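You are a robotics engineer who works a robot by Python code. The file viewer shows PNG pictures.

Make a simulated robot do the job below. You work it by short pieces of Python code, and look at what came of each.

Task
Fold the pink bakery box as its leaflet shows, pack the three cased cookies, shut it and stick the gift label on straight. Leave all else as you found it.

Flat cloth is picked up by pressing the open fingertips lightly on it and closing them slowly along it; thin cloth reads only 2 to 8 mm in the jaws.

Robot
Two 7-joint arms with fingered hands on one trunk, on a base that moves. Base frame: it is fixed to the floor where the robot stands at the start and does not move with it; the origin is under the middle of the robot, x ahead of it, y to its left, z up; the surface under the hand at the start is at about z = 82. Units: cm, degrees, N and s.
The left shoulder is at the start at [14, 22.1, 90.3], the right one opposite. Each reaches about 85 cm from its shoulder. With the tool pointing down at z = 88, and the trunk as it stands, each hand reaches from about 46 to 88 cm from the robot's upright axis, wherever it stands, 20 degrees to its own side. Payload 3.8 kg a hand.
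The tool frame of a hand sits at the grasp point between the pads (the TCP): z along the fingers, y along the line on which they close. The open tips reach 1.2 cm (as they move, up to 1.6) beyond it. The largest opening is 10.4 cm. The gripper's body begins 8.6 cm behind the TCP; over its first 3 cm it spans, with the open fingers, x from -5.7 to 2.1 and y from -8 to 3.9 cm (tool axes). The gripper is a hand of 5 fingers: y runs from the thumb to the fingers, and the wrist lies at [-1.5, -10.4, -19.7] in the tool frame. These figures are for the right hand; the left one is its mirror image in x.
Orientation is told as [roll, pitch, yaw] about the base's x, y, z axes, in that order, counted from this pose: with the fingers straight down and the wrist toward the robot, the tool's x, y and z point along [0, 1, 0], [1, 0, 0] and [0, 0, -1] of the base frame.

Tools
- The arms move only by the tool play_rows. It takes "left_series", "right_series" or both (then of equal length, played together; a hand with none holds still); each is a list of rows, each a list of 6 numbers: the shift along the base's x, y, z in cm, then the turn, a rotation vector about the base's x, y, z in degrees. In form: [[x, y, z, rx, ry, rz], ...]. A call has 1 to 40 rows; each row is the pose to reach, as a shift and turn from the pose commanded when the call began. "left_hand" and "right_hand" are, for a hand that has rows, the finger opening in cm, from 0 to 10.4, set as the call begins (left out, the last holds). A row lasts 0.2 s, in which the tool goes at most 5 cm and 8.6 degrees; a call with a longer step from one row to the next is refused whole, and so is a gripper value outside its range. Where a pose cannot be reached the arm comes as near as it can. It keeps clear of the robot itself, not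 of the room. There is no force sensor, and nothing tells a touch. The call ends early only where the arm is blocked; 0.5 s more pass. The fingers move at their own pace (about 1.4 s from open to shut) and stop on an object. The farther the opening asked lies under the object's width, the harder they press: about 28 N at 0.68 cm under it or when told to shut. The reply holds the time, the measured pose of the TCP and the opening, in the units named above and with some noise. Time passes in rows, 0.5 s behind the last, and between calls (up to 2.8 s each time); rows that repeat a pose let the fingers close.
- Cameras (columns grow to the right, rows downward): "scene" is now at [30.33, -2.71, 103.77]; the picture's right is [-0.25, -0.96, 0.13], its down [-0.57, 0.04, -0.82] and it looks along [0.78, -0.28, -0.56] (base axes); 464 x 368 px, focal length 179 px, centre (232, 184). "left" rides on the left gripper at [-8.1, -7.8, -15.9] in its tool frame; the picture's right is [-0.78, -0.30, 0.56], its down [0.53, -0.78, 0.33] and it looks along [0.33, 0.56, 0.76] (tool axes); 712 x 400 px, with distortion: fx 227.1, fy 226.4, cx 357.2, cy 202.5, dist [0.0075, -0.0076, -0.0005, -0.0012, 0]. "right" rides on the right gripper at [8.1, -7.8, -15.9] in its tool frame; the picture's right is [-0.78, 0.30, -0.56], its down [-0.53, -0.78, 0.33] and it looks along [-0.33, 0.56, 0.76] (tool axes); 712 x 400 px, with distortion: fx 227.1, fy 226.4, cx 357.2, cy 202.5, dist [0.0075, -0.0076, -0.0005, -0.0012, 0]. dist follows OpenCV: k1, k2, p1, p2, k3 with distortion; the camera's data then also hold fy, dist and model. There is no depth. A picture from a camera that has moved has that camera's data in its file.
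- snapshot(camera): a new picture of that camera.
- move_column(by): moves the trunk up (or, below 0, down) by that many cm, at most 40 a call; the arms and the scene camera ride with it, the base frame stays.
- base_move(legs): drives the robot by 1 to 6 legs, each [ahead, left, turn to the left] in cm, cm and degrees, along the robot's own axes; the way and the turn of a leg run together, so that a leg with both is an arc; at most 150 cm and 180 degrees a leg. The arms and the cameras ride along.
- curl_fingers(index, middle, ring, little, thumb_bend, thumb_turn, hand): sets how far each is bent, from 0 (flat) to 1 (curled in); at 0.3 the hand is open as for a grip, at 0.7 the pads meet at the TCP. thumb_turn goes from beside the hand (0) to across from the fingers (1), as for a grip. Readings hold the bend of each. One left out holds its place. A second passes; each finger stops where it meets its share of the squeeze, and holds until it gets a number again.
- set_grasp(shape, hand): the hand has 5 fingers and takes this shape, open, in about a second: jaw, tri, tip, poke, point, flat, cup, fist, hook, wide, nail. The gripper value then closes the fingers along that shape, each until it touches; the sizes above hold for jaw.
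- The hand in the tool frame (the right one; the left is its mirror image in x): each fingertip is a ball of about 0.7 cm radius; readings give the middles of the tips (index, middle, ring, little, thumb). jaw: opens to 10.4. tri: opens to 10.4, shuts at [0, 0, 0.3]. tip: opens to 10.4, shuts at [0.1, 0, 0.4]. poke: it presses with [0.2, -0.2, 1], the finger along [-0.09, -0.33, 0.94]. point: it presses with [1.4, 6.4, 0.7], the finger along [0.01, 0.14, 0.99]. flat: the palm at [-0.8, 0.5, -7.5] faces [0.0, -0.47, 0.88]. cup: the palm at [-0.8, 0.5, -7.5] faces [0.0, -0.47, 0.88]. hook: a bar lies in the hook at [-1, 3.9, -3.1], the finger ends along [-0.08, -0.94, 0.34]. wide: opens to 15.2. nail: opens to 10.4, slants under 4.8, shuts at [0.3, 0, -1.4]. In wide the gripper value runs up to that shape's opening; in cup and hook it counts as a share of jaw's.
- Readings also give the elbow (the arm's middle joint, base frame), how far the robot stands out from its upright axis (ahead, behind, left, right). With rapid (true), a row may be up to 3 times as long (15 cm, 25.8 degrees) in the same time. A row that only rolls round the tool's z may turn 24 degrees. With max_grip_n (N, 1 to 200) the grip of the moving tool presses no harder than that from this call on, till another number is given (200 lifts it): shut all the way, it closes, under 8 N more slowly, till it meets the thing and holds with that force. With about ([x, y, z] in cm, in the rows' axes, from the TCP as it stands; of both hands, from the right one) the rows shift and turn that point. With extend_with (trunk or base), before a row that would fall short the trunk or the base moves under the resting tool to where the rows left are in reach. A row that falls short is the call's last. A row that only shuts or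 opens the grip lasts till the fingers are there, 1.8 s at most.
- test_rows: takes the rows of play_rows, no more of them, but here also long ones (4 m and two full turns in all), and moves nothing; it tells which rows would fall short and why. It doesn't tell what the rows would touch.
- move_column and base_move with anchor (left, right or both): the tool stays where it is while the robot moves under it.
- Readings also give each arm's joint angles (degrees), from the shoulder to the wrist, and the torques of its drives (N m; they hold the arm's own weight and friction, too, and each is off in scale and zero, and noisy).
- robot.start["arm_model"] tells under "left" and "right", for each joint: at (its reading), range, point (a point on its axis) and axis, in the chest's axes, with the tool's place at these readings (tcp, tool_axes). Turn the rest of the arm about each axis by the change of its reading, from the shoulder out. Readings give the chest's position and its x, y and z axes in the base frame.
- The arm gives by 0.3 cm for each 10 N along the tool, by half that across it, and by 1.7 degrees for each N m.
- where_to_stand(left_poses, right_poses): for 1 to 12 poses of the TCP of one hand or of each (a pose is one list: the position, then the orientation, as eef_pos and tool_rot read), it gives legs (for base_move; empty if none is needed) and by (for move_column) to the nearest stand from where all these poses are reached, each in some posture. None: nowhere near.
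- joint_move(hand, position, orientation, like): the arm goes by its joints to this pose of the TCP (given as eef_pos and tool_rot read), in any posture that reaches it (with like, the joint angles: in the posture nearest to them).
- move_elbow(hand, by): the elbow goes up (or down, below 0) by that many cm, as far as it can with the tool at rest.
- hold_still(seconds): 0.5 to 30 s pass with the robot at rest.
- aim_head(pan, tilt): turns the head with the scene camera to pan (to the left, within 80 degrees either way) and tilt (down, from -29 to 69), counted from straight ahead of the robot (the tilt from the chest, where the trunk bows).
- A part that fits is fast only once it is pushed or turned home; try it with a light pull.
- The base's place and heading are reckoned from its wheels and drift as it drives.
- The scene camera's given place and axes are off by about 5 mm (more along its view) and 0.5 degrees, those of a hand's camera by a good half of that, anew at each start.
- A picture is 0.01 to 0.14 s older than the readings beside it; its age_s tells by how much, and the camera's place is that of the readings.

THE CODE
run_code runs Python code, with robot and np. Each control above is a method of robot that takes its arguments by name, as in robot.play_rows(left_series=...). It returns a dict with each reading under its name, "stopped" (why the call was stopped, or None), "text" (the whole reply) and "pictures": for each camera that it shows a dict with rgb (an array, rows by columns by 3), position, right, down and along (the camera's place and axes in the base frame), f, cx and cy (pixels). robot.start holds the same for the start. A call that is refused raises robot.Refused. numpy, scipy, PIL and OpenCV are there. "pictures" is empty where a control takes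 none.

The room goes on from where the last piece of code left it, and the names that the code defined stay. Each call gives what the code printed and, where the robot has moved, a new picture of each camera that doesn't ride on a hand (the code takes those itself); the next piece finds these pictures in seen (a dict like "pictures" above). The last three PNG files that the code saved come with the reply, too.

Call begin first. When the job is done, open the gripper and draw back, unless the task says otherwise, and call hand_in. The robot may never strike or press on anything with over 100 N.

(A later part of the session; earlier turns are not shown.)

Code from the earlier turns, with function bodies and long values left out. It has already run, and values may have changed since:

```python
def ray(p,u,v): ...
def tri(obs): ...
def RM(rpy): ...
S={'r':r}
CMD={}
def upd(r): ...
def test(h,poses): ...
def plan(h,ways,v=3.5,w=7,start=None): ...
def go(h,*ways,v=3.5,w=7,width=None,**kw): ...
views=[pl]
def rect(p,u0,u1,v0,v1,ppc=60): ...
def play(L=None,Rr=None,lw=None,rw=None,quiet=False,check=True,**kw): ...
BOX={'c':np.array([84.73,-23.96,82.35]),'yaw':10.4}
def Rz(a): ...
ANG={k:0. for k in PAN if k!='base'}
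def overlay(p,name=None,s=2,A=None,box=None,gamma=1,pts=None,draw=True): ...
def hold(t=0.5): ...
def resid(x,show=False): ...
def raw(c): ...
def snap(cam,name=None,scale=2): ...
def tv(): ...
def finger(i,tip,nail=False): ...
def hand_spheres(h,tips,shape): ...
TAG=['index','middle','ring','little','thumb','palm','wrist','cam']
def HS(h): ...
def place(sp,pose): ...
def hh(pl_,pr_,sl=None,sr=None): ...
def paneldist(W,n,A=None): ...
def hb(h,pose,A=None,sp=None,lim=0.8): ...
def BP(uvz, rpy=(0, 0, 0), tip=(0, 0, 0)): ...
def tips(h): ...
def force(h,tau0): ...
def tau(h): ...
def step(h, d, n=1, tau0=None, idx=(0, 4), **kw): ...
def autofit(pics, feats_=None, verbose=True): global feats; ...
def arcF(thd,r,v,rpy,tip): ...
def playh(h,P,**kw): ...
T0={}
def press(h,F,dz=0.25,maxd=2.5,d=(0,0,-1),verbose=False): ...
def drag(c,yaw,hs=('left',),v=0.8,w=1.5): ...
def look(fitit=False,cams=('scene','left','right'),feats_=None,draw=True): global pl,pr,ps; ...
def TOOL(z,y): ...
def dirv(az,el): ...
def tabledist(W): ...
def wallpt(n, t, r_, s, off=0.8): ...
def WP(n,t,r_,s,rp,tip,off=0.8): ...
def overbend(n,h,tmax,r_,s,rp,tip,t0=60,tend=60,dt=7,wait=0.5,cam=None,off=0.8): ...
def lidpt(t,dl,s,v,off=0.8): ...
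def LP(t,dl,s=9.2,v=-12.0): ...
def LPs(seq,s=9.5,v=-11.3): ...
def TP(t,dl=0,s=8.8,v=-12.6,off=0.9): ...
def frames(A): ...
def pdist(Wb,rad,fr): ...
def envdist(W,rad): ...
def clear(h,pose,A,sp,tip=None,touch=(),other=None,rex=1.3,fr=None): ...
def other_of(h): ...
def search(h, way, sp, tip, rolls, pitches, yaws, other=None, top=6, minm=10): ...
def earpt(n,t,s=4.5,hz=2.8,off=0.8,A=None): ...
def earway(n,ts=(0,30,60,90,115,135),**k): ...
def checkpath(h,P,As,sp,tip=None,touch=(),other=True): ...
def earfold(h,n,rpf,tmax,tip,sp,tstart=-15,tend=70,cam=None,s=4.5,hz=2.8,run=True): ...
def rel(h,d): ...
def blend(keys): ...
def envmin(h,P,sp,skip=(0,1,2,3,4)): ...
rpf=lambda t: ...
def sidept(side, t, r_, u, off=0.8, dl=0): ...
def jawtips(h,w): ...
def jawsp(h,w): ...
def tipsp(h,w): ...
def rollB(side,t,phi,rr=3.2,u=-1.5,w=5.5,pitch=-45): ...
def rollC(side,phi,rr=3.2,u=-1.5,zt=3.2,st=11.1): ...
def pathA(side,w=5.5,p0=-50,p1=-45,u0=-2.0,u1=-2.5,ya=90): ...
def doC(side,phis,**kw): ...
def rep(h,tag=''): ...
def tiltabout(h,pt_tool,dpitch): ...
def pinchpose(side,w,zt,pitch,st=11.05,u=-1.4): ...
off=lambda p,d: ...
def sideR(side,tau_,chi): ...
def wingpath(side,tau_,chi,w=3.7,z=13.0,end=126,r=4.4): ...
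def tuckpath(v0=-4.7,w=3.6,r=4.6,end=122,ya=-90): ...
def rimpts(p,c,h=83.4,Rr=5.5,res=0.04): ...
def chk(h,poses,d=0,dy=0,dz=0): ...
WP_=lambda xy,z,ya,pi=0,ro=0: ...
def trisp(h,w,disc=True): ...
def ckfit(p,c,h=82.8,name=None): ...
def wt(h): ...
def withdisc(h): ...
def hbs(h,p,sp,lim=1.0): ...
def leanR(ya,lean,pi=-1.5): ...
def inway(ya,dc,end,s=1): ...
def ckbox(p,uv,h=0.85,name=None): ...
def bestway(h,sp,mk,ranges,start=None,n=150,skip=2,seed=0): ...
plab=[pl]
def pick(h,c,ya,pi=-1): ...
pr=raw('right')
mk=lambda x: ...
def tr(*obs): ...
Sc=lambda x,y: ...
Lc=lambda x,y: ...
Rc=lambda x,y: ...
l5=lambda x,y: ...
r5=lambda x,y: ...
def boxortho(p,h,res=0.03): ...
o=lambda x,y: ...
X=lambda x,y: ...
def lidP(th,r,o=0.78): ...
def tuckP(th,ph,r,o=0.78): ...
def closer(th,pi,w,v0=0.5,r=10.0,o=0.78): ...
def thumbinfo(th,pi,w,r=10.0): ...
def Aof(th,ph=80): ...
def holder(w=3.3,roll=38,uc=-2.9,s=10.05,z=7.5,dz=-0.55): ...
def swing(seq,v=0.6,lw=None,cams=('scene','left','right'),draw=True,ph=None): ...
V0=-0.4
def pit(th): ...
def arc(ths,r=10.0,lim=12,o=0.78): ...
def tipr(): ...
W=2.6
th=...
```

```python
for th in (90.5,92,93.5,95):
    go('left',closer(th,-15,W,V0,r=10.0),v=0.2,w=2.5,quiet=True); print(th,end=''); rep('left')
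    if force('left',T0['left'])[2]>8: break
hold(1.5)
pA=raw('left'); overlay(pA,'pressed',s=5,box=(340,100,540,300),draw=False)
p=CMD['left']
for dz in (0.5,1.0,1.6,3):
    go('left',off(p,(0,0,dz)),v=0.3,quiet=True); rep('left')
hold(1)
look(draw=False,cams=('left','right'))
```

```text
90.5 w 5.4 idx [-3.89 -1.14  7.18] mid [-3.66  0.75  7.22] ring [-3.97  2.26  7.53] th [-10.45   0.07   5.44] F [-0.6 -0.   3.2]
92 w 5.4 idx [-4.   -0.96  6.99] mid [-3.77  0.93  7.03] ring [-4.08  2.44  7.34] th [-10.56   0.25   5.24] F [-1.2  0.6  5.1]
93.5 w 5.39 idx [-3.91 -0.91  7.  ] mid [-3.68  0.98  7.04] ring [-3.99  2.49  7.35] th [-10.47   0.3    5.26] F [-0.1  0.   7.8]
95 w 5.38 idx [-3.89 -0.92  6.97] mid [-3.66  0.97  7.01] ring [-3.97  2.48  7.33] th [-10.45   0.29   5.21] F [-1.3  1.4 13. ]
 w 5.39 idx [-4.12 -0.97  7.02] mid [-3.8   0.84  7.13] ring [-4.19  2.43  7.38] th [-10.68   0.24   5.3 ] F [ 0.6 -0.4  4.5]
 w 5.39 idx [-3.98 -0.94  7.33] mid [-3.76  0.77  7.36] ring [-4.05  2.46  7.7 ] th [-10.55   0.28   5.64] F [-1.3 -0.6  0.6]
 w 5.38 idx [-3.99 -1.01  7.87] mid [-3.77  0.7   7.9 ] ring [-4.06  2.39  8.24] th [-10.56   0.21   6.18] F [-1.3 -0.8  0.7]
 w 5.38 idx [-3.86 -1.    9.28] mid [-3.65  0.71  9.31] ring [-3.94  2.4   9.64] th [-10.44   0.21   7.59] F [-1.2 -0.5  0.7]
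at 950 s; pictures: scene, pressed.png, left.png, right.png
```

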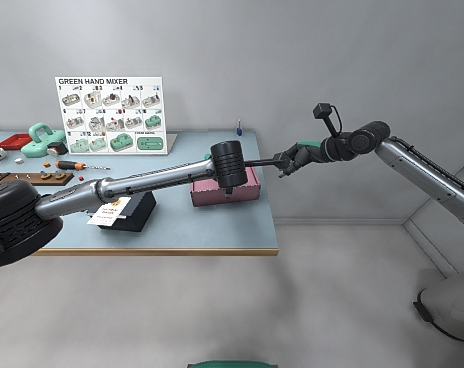

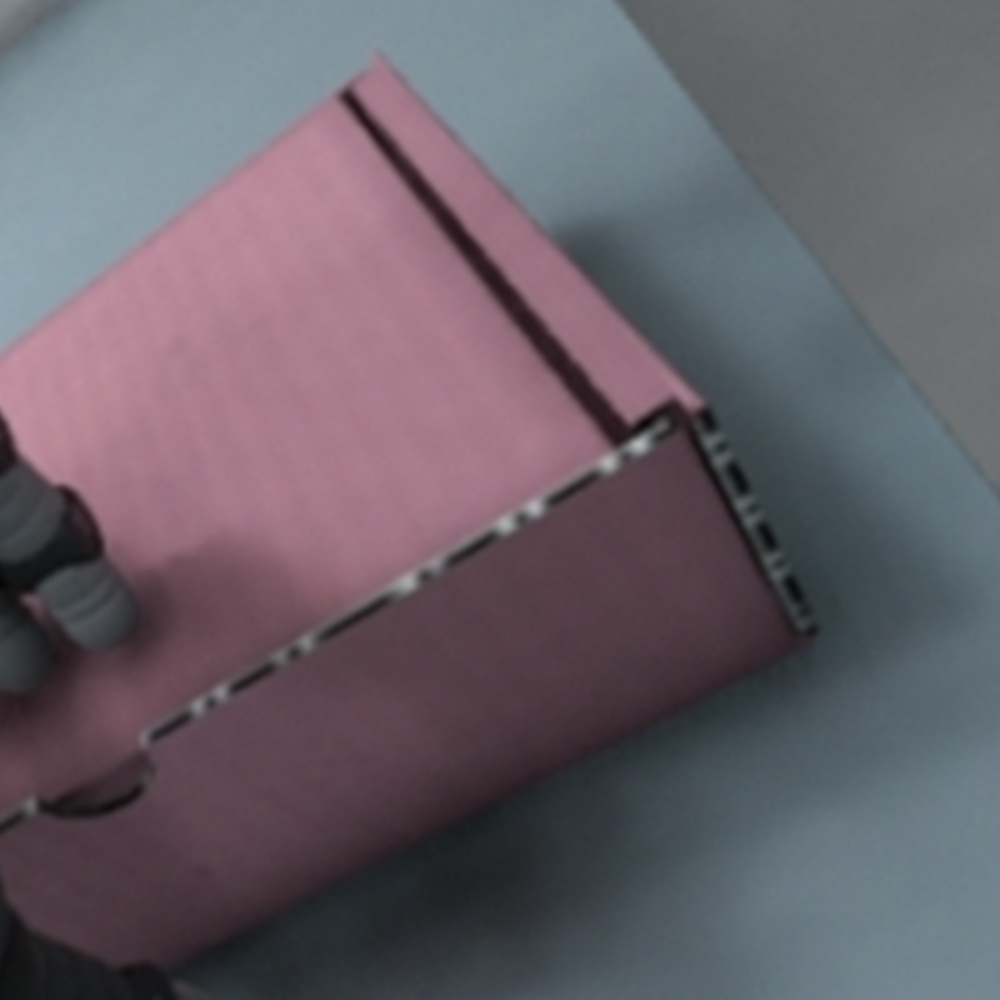

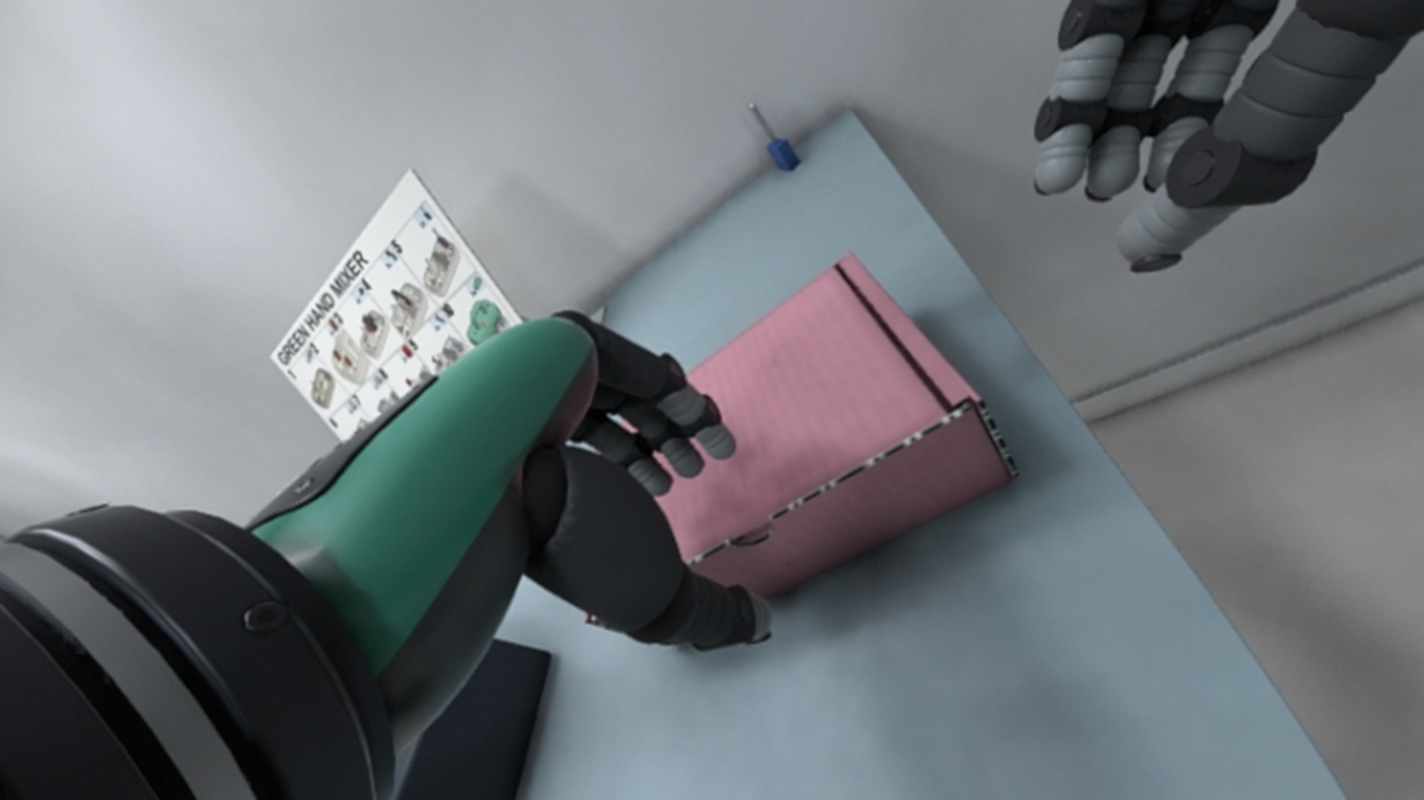

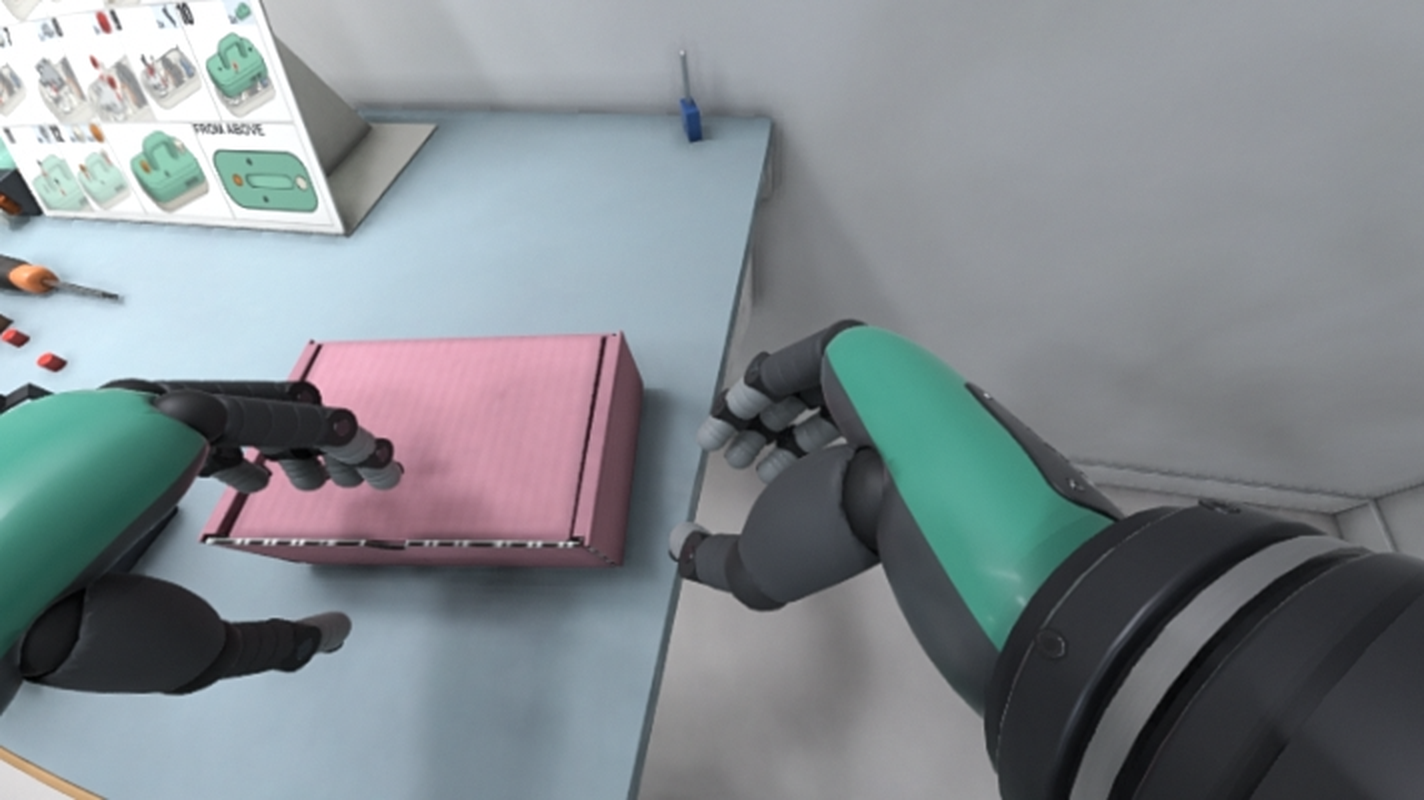

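```python
ANG['lid']=91.5; ANG['tuck']=91
import os
print(os.getcwd(), sorted([(f,os.path.getsize(f)//1000) for f in os.listdir('.') if f.endswith('.png')]))
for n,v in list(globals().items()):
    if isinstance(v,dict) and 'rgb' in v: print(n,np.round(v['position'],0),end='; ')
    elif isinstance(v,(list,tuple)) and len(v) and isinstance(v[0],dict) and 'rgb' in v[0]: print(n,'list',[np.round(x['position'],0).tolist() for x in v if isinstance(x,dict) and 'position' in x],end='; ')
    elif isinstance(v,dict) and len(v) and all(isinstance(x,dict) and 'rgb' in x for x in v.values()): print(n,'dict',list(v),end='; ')
go('left',off(CMD['left'],(0,0,7)),v=2,width=5,quiet=True)
P=plan('left',[(np.array([62,3,99.]),RM((0,0,0)))],v=2.5,w=5)
print(test('left',P).split('\n')[0],chk('left',P))
```

```text
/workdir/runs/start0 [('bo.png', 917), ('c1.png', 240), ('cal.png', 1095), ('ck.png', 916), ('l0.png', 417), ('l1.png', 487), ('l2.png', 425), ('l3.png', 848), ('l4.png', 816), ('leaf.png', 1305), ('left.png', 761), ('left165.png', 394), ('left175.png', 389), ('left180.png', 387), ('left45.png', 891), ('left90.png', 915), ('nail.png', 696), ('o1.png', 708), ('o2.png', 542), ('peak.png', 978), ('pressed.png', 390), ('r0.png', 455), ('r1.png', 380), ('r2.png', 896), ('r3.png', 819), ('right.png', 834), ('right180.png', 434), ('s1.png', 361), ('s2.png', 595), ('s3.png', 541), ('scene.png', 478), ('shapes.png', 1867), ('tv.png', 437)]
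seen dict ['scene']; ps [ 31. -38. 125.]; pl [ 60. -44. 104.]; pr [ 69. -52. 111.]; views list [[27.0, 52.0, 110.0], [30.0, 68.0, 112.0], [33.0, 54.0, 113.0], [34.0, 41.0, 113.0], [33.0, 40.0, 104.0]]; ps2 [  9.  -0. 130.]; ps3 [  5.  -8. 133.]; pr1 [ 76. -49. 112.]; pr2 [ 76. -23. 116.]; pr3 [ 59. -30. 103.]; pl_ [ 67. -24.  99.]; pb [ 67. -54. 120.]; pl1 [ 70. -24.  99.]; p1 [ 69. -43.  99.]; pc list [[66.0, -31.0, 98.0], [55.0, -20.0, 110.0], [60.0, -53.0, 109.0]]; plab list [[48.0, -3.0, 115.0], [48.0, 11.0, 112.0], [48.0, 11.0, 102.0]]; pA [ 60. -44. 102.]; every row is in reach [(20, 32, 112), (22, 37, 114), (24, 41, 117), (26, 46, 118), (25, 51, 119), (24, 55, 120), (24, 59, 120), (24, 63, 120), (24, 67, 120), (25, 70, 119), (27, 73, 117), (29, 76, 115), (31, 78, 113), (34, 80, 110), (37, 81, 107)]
at 952 s; pictures: scene
```

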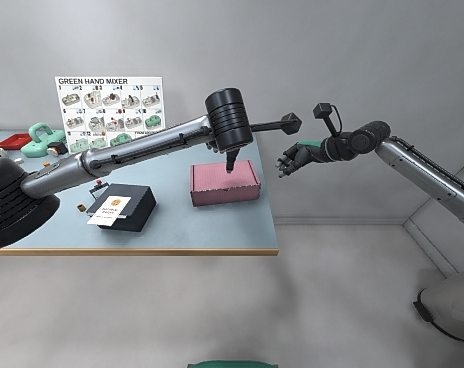

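View /workdir/runs/start0/leaf.png

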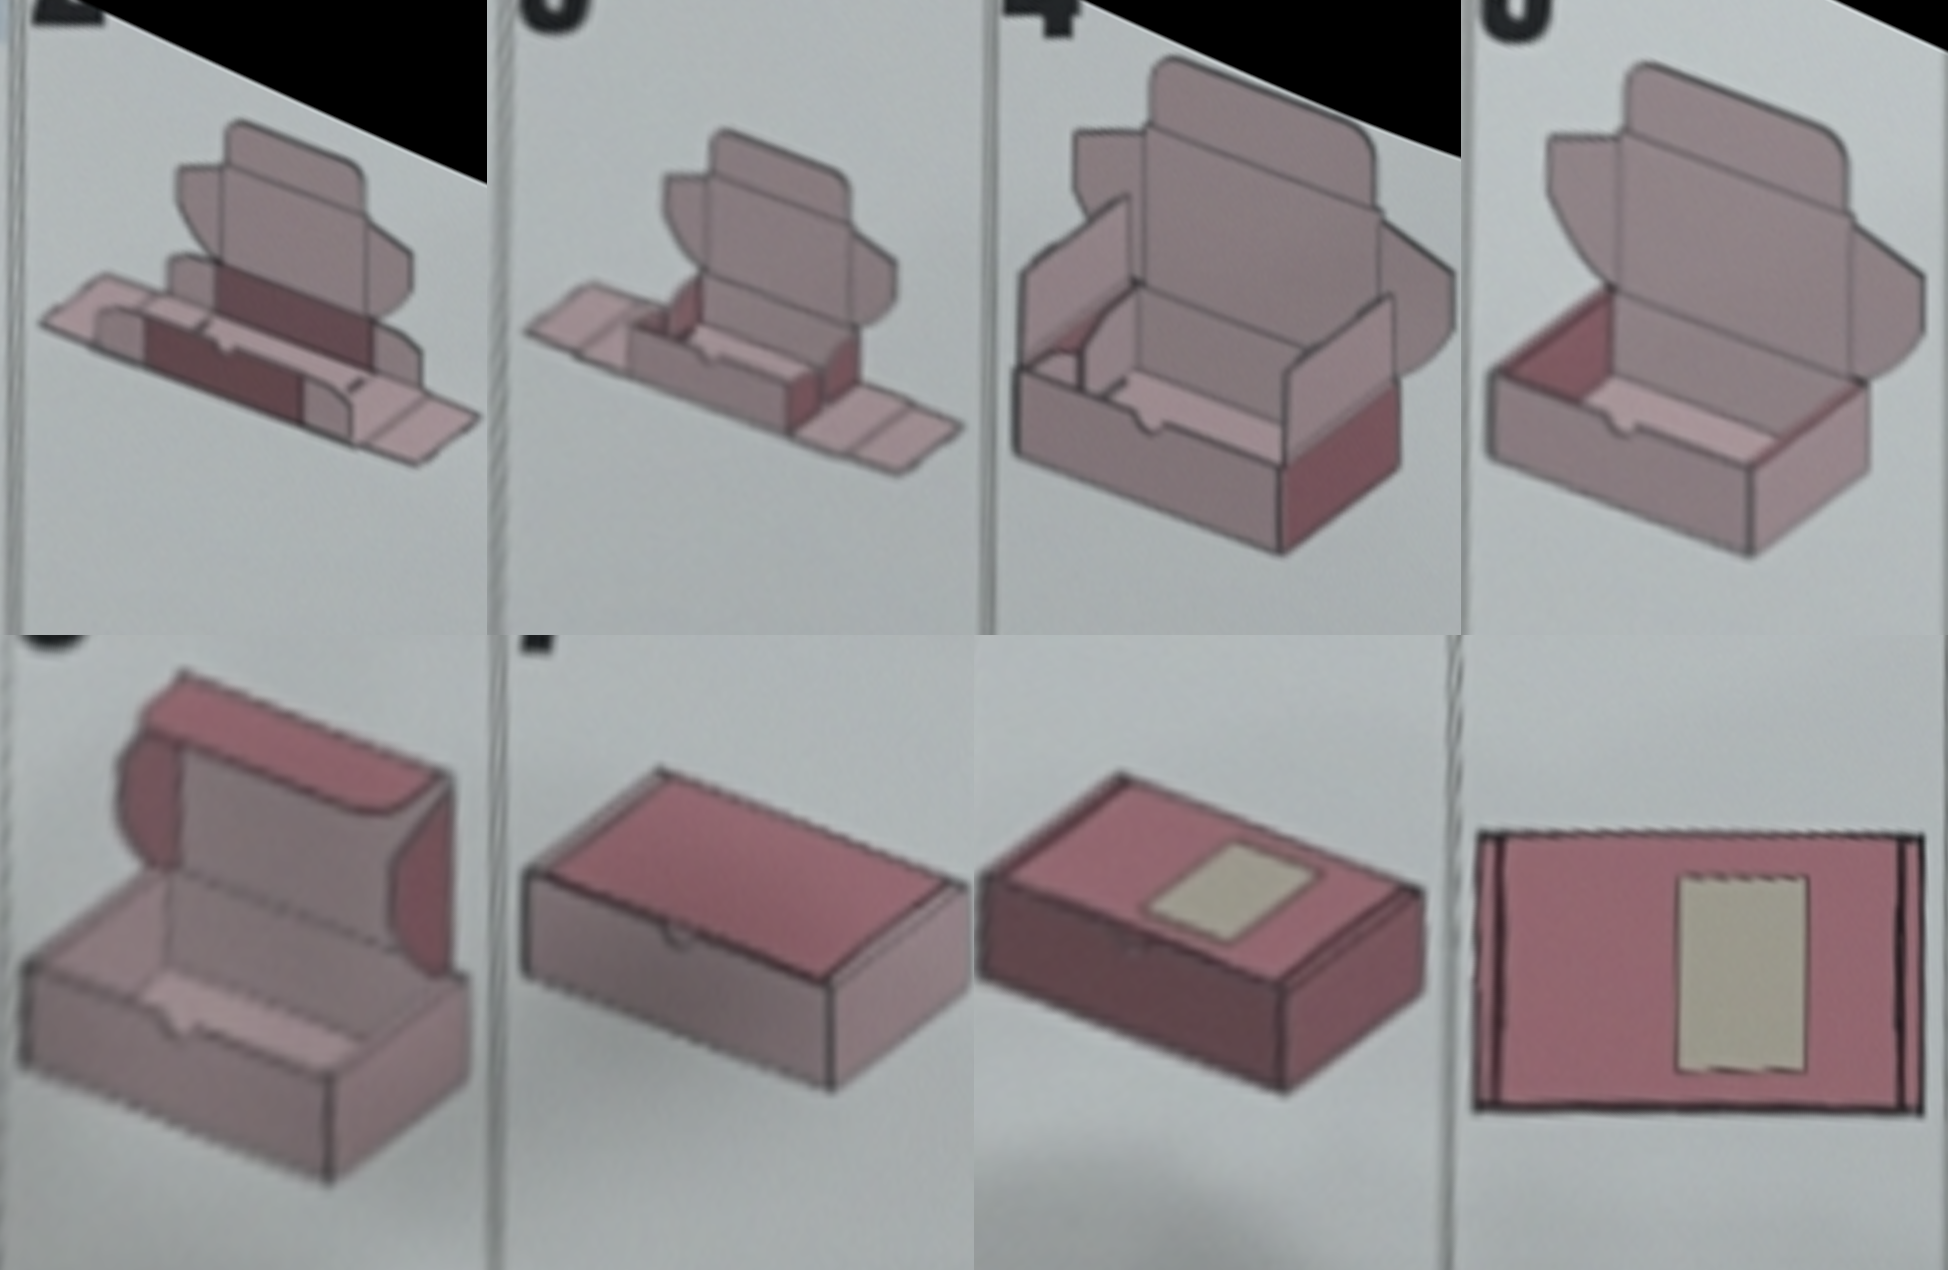

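```python
from PIL import Image
ims=[Image.fromarray(v['rgb']) for v in views]
Wd=ims[0].width;Hd=ims[0].height
M=Image.new('RGB',(Wd*2,Hd*3))
for i,im in enumerate(ims): M.paste(im,((i%2)*Wd,(i//2)*Hd))
M.save('views.png')
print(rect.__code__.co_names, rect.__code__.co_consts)
```

```text
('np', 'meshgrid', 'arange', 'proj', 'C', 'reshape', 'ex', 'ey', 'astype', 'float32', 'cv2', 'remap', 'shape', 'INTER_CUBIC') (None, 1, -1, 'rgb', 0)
at 952 s; pictures: views.png
```

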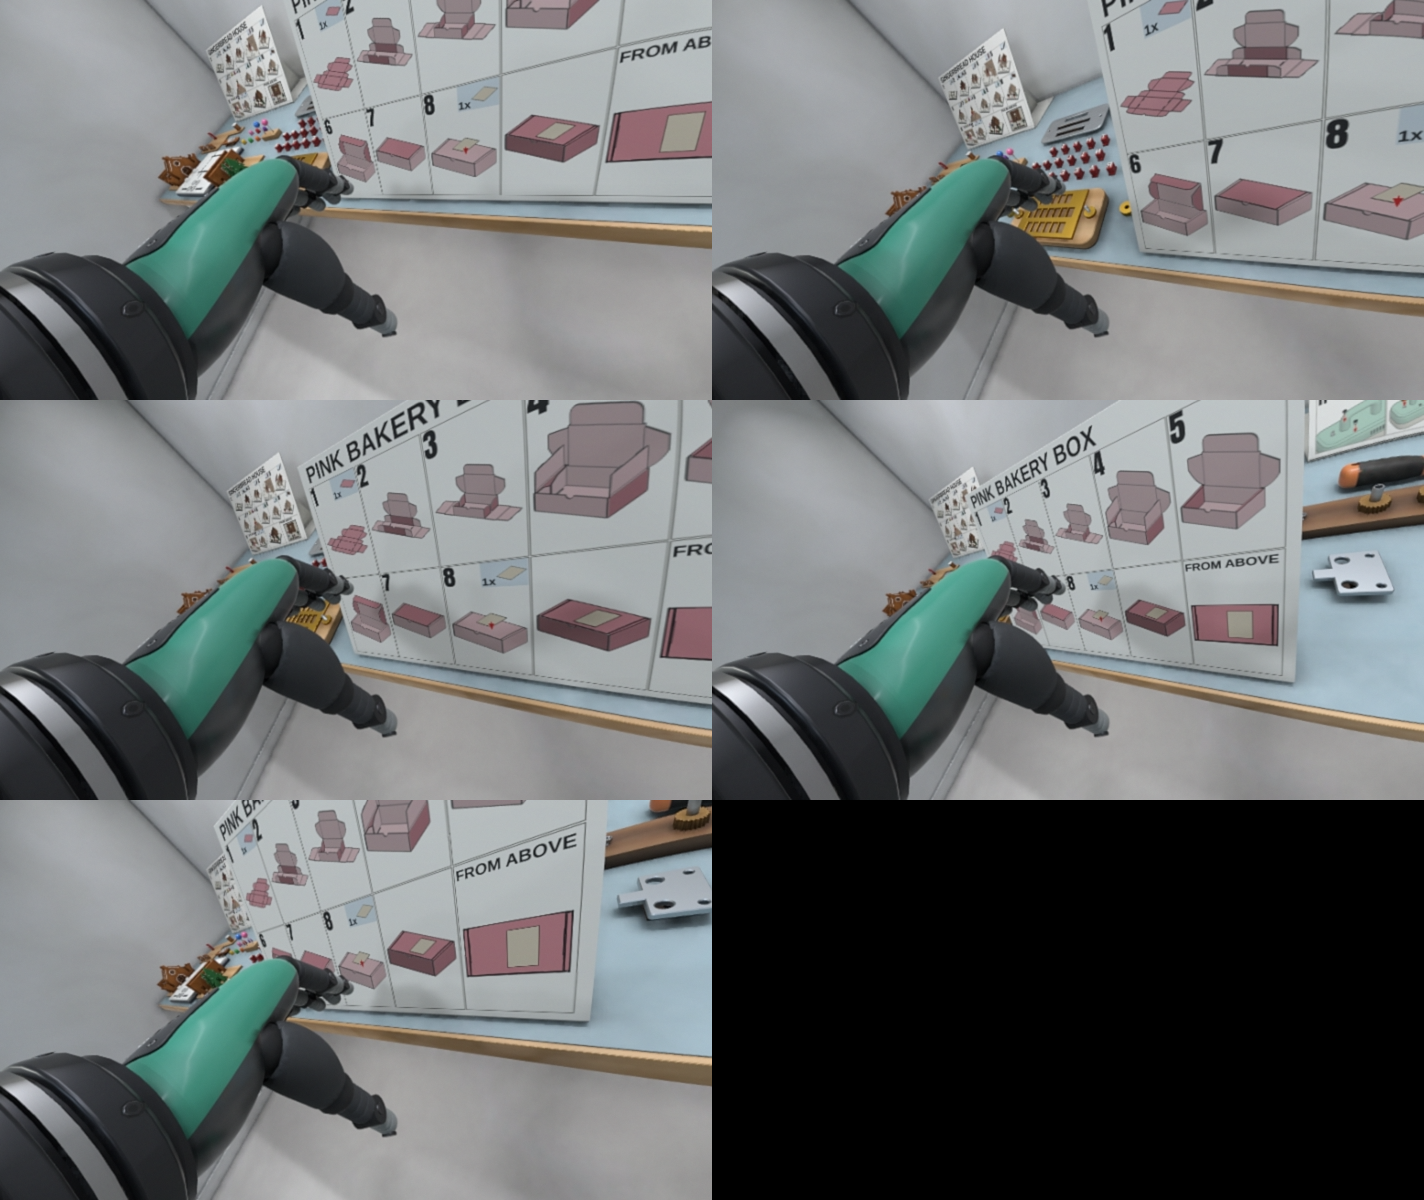

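```python
P=plan('left',[(np.array([64,4,98.]),RM((0,0,0)))],v=2.5,w=5)
play(L=P)
L1=raw('left'); overlay(L1,'l1',draw=False)
P=plan('left',[(np.array([64,14,96.]),RM((-25,-5,-10)))],v=2.5,w=5)
print(test('left',P).split('\n')[0])
play(L=P)
L2=raw('left'); overlay(L2,'l2',draw=False)
print(L1['position'],L2['position'])
```

```text
left pos [63.98  4.   97.91] rpy [-0.1  0.   0.1] err [-0.02  0.   -0.09] [-0.1 -0.   0.1] w 5.03 elbow [22.28, 11.05, 109.71]
every row is in reach
left pos [63.91 13.96 96.05] rpy [-25.2  -5.  -10.1] err [-0.09 -0.04  0.05] [-0.2   0.03 -0.12] w 5.03 elbow [25.03, 10.18, 108.38]
[ 56.32  -4.1  112.92] [ 54.85  14.53 112.56]
at 957 s; pictures: scene, l1.png, l2.png
```

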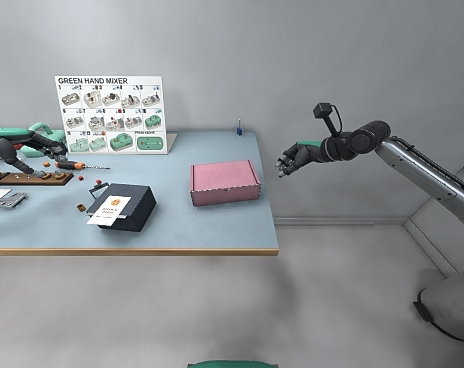

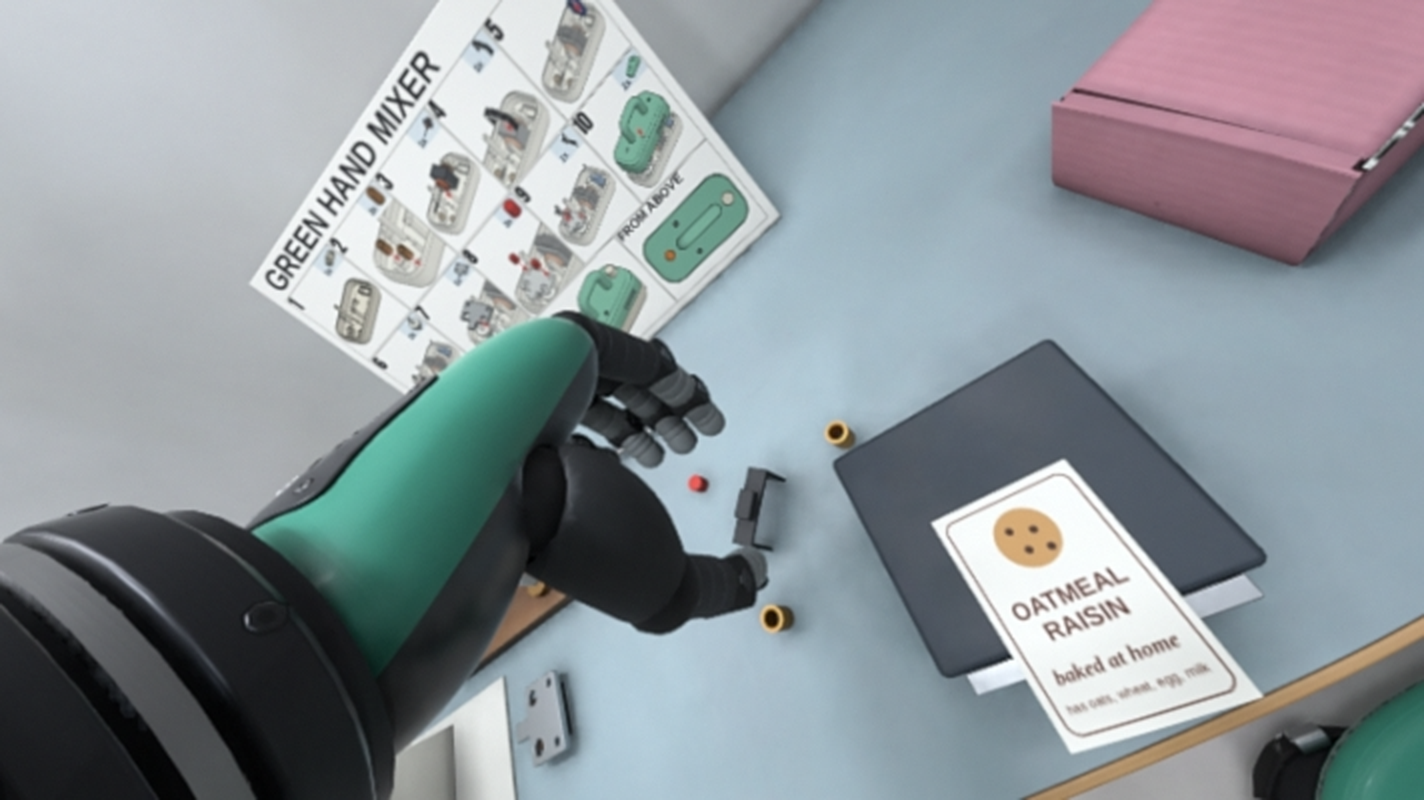

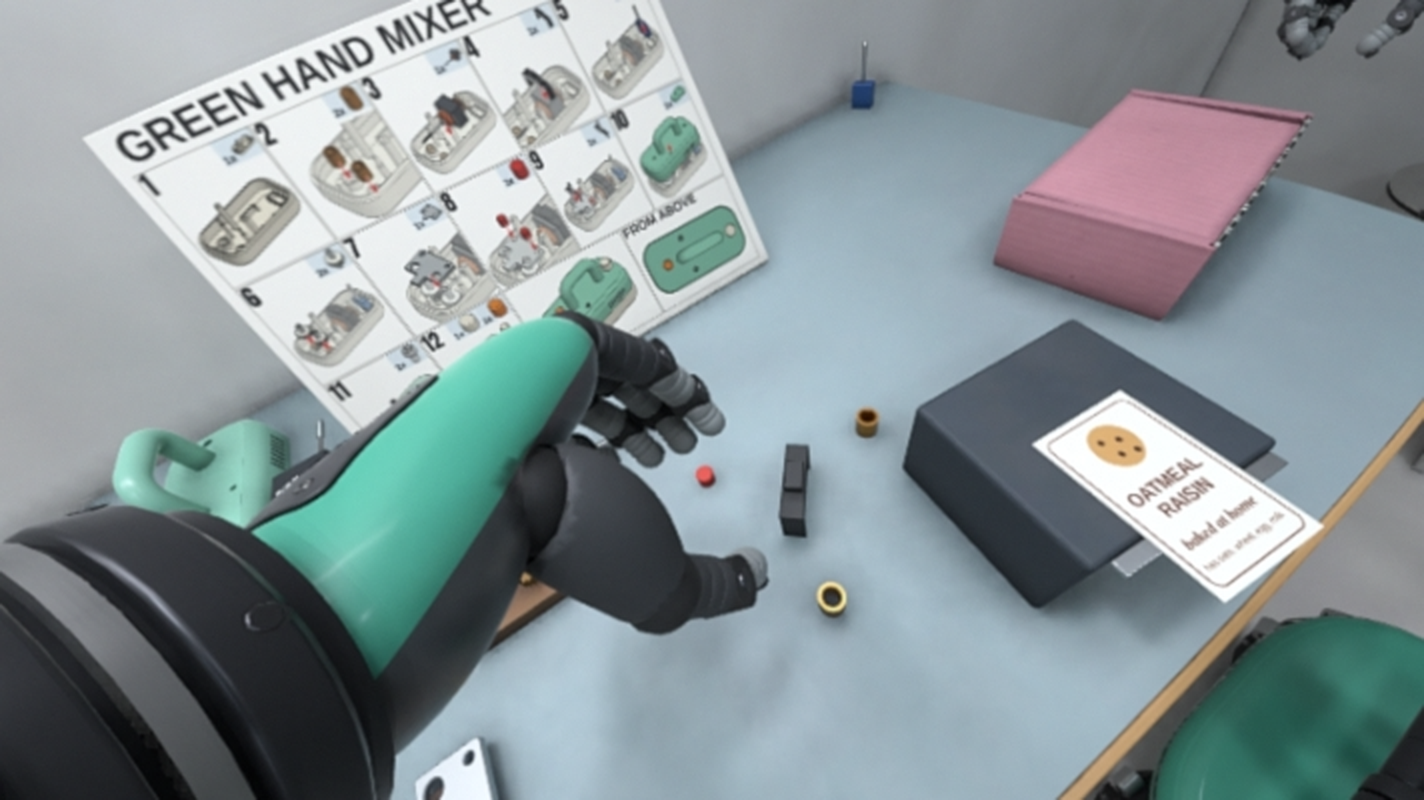

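```python
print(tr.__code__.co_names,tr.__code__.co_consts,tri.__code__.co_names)
def tri2(*o,s=2):
    A=np.zeros((3,3));b=np.zeros(3);Ls=[]
    for p,x,y in o:
        d=ray(p,x/s-0.25 if False else x/s,y/s); d=np.array(d[1] if isinstance(d,tuple) else d,float); d/=np.linalg.norm(d); c=np.array(p['position'],float)
        M=np.eye(3)-np.outer(d,d);A+=M;b+=M@c;Ls.append((M,c))
    X=np.linalg.solve(A,b); return X,[round(float(np.linalg.norm(M@(X-c))),2) for M,c in Ls]
pts={'FL':((931,523),(1033,443)),'FR':((1065,459),(1120,390)),'NR':((1265,698),(1323,525)),'NL':((1073,753),(1226,602)),
'dFL':((834,464),(917,409)),'dFR':((1049,339),(1072,320)),'dNR':((1268,558),(1277,443)),'dNL':((943,678),(1089,570)),'bNL':((977,695),(1128,577)),'bNR':((1263,595),(1288,463)),'bFL':((967,676),(1114,563))}
Q={}
for k,(a,b) in pts.items():
    Q[k],e=tri2((L1,*a),(L2,*b)); print(k,Q[k].round(2),e)
for a,b in (('FL','FR'),('NL','NR'),('NL','FL'),('NR','FR')):
    d=Q[b]-Q[a]; print(a,b,np.linalg.norm(d).round(2),np.degrees(np.arctan2(d[1],d[0])).round(1),np.degrees(np.arcsin(d[2]/np.linalg.norm(d))).round(1))
overlay(plab[2],'l3',draw=False)
```

```text
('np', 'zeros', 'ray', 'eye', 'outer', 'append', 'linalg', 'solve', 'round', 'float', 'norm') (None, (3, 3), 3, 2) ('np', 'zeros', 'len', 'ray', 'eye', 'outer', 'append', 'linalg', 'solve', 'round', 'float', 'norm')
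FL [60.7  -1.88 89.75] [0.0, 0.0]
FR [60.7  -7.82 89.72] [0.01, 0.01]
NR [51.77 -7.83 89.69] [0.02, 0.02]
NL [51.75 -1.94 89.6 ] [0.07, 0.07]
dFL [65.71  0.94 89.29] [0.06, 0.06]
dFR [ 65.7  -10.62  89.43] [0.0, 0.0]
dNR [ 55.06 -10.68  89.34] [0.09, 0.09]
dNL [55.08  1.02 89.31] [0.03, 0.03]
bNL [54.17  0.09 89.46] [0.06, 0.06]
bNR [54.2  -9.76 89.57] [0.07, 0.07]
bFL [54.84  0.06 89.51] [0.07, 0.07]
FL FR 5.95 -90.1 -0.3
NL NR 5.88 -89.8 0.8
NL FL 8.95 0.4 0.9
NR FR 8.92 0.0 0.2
at 957 s; pictures: l3.png
```

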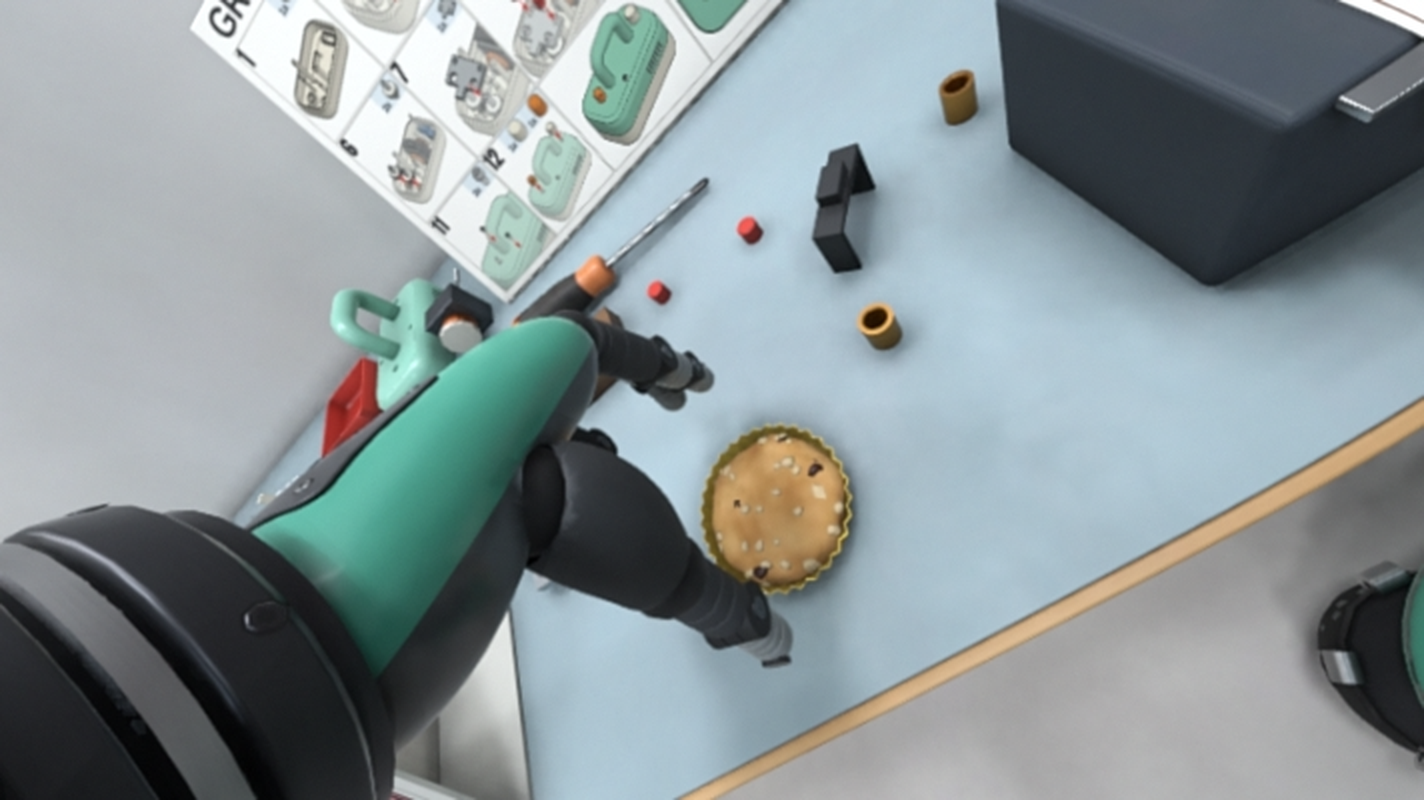

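```python
sp=trisp('left',0,disc=False)
print(type(sp), np.shape(sp))
spa=np.array(sp)
for i,row in enumerate(spa): print(TAG[i] if i<len(TAG) else '', np.round(row,2).tolist(),end=' | ')
print()
def LR(yaw,tilt,up=True):
    t=np.radians(tilt); z=Rz(yaw)@np.array([np.cos(t),0,-np.sin(t)]); n=Rz(yaw)@np.array([np.sin(t),0,np.cos(t)])
    y=-n if up else n
    return np.c_[np.cross(y,z),y,z]
for up in (True,False):
    for tilt in (12,16,20,25,30):
        Rb=LR(0,tilt,up); far=np.array([4.5,-1.95,6.5]); tcp=far-Rb@np.array([0,0,8.3])
        Wb=tcp+spa[:,:3]@Rb.T; r=spa[:,3]
        dx=np.maximum(0,-6.5-Wb[:,0]); dzz=np.maximum(0,Wb[:,2]-6.55); d=np.hypot(dx,dzz)-r; i=np.argmin(d)
        j=np.argmin(Wb[:,2]-r)
        print(up,tilt,'box',round(d[i],2),TAG[i],'table',round(Wb[j,2]-r[j]+0.17,2),TAG[j])
```

```text
<class 'numpy.ndarray'> (135, 5)
index [-0.9, 3.3, -8.4, 0.95, 0.0] | middle [-0.89, 3.23, -7.8, 0.94, 0.0] | ring [-0.88, 3.17, -7.21, 0.92, 0.0] | little [-0.87, 3.1, -6.61, 0.91, 0.0] | thumb [-0.86, 3.03, -6.01, 0.9, 0.0] | palm [-0.85, 2.97, -5.42, 0.89, 0.0] | wrist [-0.84, 2.9, -4.82, 0.88, 0.0] | cam [-0.83, 2.83, -4.23, 0.86, 0.0] |  [-0.82, 2.77, -3.63, 0.85, 0.0] |  [-0.82, 2.77, -3.63, 0.85, 0.0] |  [-0.82, 2.55, -3.13, 0.84, 0.0] |  [-0.81, 2.34, -2.64, 0.83, 0.0] |  [-0.8, 2.12, -2.14, 0.82, 0.0] |  [-0.79, 1.91, -1.65, 0.81, 0.0] |  [-0.78, 1.7, -1.15, 0.8, 0.0] |  [-0.78, 1.7, -1.15, 0.75, 0.0] |  [-0.77, 1.36, -0.65, 0.73, 0.0] |  [-0.76, 1.03, -0.15, 0.72, 0.0] |  [-0.75, 0.7, 0.35, 0.7, 0.0] |  [1.1, 3.3, -8.5, 0.95, 1.0] |  [1.08, 3.32, -7.86, 0.94, 1.0] |  [1.07, 3.35, -7.23, 0.92, 1.0] |  [1.05, 3.37, -6.59, 0.91, 1.0] |  [1.04, 3.39, -5.96, 0.9, 1.0] |  [1.02, 3.42, -5.32, 0.89, 1.0] |  [1.01, 3.44, -4.69, 0.88, 1.0] |  [0.99, 3.46, -4.05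, 0.86, 1.0] |  [0.98, 3.49, -3.42, 0.85, 1.0] |  [0.98, 3.49, -3.42, 0.85, 1.0] |  [0.96, 3.21, -2.91, 0.84, 1.0] |  [0.94, 2.94, -2.41, 0.83, 1.0] |  [0.93, 2.66, -1.91, 0.82, 1.0] |  [0.92, 2.38, -1.41, 0.81, 1.0] |  [0.9, 2.11, -0.91, 0.8, 1.0] |  [0.9, 2.11, -0.91, 0.75, 1.0] |  [0.89, 1.75, -0.59, 0.74, 1.0] |  [0.88, 1.4, -0.26, 0.72, 1.0] |  [0.86, 1.05, 0.06, 0.71, 1.0] |  [0.85, 0.7, 0.38, 0.7, 1.0] |  [3.0, 2.9, -8.7, 0.95, 2.0] |  [2.97, 2.9, -8.1, 0.94, 2.0] |  [2.94, 2.9, -7.51, 0.92, 2.0] |  [2.9, 2.9, -6.91, 0.91, 2.0] |  [2.87, 2.9, -6.32, 0.9, 2.0] |  [2.84, 2.9, -5.72, 0.89, 2.0] |  [2.8, 2.9, -5.12, 0.88, 2.0] |  [2.77, 2.9, -4.53, 0.86, 2.0] |  [2.74, 2.9, -3.93, 0.85, 2.0] |  [2.74, 2.9, -3.93, 0.85, 2.0] |  [2.71, 2.36, -3.95, 0.84, 2.0] |  [2.68, 1.83, -3.97, 0.83, 2.0] |  [2.65, 1.29, -3.99, 0.82, 2.0] |  [2.62, 0.75, -4.01, 0.81, 2.0] |  [2.58, 0.22, -4.03, 0.8, 2.0] |  [2.58, 0.22, -4.03, 0.75, 2.0] |  [2.55, -0.1, -4.53, 0.73, 2.0] |  [2.51, -0.43, -5.03, 0.72, 2.0] |  [2.48, -0.75, -5.53, 0.7, 2.0] |  [4.6, 2.1, -9.2, 0.95, 3.0] |  [4.53, 2.17, -8.62, 0.94, 3.0] |  [4.46, 2.24, -8.04, 0.92, 3.0] |  [4.38, 2.3, -7.46, 0.91, 3.0] |  [4.31, 2.37, -6.88, 0.89, 3.0] |  [4.24, 2.44, -6.3, 0.88, 3.0] |  [4.17, 2.51, -5.72, 0.86, 3.0] |  [4.1, 2.57, -5.14, 0.85, 3.0] |  [4.1, 2.57, -5.14, 0.85, 3.0] |  [4.02, 2.0, -5.08, 0.84, 3.0] |  [3.94, 1.43, -5.03, 0.82, 3.0] |  [3.87, 0.86, -4.97, 0.81, 3.0] |  [3.79, 0.29, -4.91, 0.8, 3.0] |  [3.79, 0.29, -4.91, 0.75, 3.0] |  [3.72, -0.05, -5.3, 0.73, 3.0] |  [3.66, -0.38, -5.68, 0.72, 3.0] |  [3.59, -0.72, -6.07, 0.7, 3.0] |  [-0.8, -2.7, -10.4, 1.4, 4.0] |  [-0.7, -2.66, -9.09, 1.55, 4.0] |  [-0.61, -2.63, -7.78, 1.7, 4.0] |  [-0.61, -2.63, -7.78, 1.7, 4.0] |  [-0.54, -2.6, -6.9, 1.5, 4.0] |  [-0.48, -2.58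, -6.03, 1.3, 4.0] |  [-0.42, -2.55, -5.15, 1.1, 4.0] |  [-0.42, -2.55, -5.15, 1.0, 4.0] |  [-0.37, -2.41, -4.59, 0.98, 4.0] |  [-0.33, -2.27, -4.03, 0.95, 4.0] |  [-0.29, -2.13, -3.47, 0.92, 4.0] |  [-0.25, -1.99, -2.91, 0.9, 4.0] |  [-0.2, -1.85, -2.35, 0.88, 4.0] |  [-0.16, -1.72, -1.78, 0.85, 4.0] |  [-0.16, -1.72, -1.78, 0.8, 4.0] |  [-0.12, -1.49, -1.28, 0.78, 4.0] |  [-0.08, -1.26, -0.77, 0.76, 4.0] |  [-0.04, -1.03, -0.26, 0.74, 4.0] |  [-0.0, -0.8, 0.25, 0.72, 4.0] |  [-0.3, 2.0, -8.8, 1.6, 5.0] |  [-0.16, 0.92, -9.33, 1.65, 5.0] |  [-0.03, -0.17, -9.87, 1.7, 5.0] |  [0.11, -1.25, -10.4, 1.75, 5.0] |  [0.25, -2.33, -10.93, 1.8, 5.0] |  [0.38, -3.42, -11.47, 1.85, 5.0] |  [0.52, -4.5, -12.0, 1.9, 5.0] |  [1.8, 2.0, -8.8, 1.6, 5.0] |  [1.8, 0.92, -9.33, 1.65, 5.0] |  [1.79, -0.17, -9.87, 1.7, 5.0] |  [1.79, -1.25, -10.4, 1.75, 5.0] |  [1.79, -2.33, -10.93, 1.8, 5.0] |  [1.78, -3.42, -11.47, 1.85, 5.0] |  [1.78, -4.5, -12.0, 1.9, 5.0] |  [4.0, 2.0, -8.8, 1.6, 5.0] |  [3.85, 0.92, -9.33, 1.65, 5.0] |  [3.7, -0.17, -9.87, 1.7, 5.0] |  [3.55, -1.25, -10.4, 1.75, 5.0] |  [3.4, -2.33, -10.93, 1.8, 5.0] |  [3.25, -3.42, -11.47, 1.85, 5.0] |  [3.1, -4.5, -12.0, 1.9, 5.0] |  [1.5, -6.8, -14.0, 3.3, 6.0] |  [1.5, -8.0, -15.9, 3.63, 6.0] |  [1.5, -9.2, -17.8, 3.97, 6.0] |  [1.5, -10.4, -19.7, 4.3, 6.0] |  [-8.1, -7.8, -15.9, 2.2, 7.0] |  [-8.6, -8.6, -17.0, 2.2, 7.0] |  [-8.6, -8.6, -17.0, 1.0, 7.0] |  [-7.94, -8.63, -16.92, 1.0, 7.0] |  [-7.28, -8.66, -16.85, 1.0, 7.0] |  [-6.62, -8.69, -16.77, 1.0, 7.0] |  [-5.95, -8.72, -16.69, 1.0, 7.0] |  [-5.29, -8.75, -16.62, 1.0, 7.0] |  [-4.63, -8.78, -16.54, 1.0, 7.0] |  [-3.97, -8.82, -16.46, 1.0, 7.0] |  [-3.31, -8.85, -16.38, 1.0, 7.0] |  [-2.65, -8.88, -16.31, 1.0, 7.0] |  [-1.98, -8.91, -16.23, 1.0, 7.0] |  [-1.32, -8.94, -16.15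, 1.0, 7.0] |  [-0.66, -8.97, -16.08, 1.0, 7.0] |  [-0.0, -9.0, -16.0, 1.0, 7.0] | 
Traceback (most recent call last):
  File "code226", line 16, in <module>
    print(up,tilt,'box',round(d[i],2),TAG[i],'table',round(Wb[j,2]-r[j]+0.17,2),TAG[j])
                                      ~~~^^^
IndexError: list index out of range
at 957 s; pictures: none, as the robot has not moved
```

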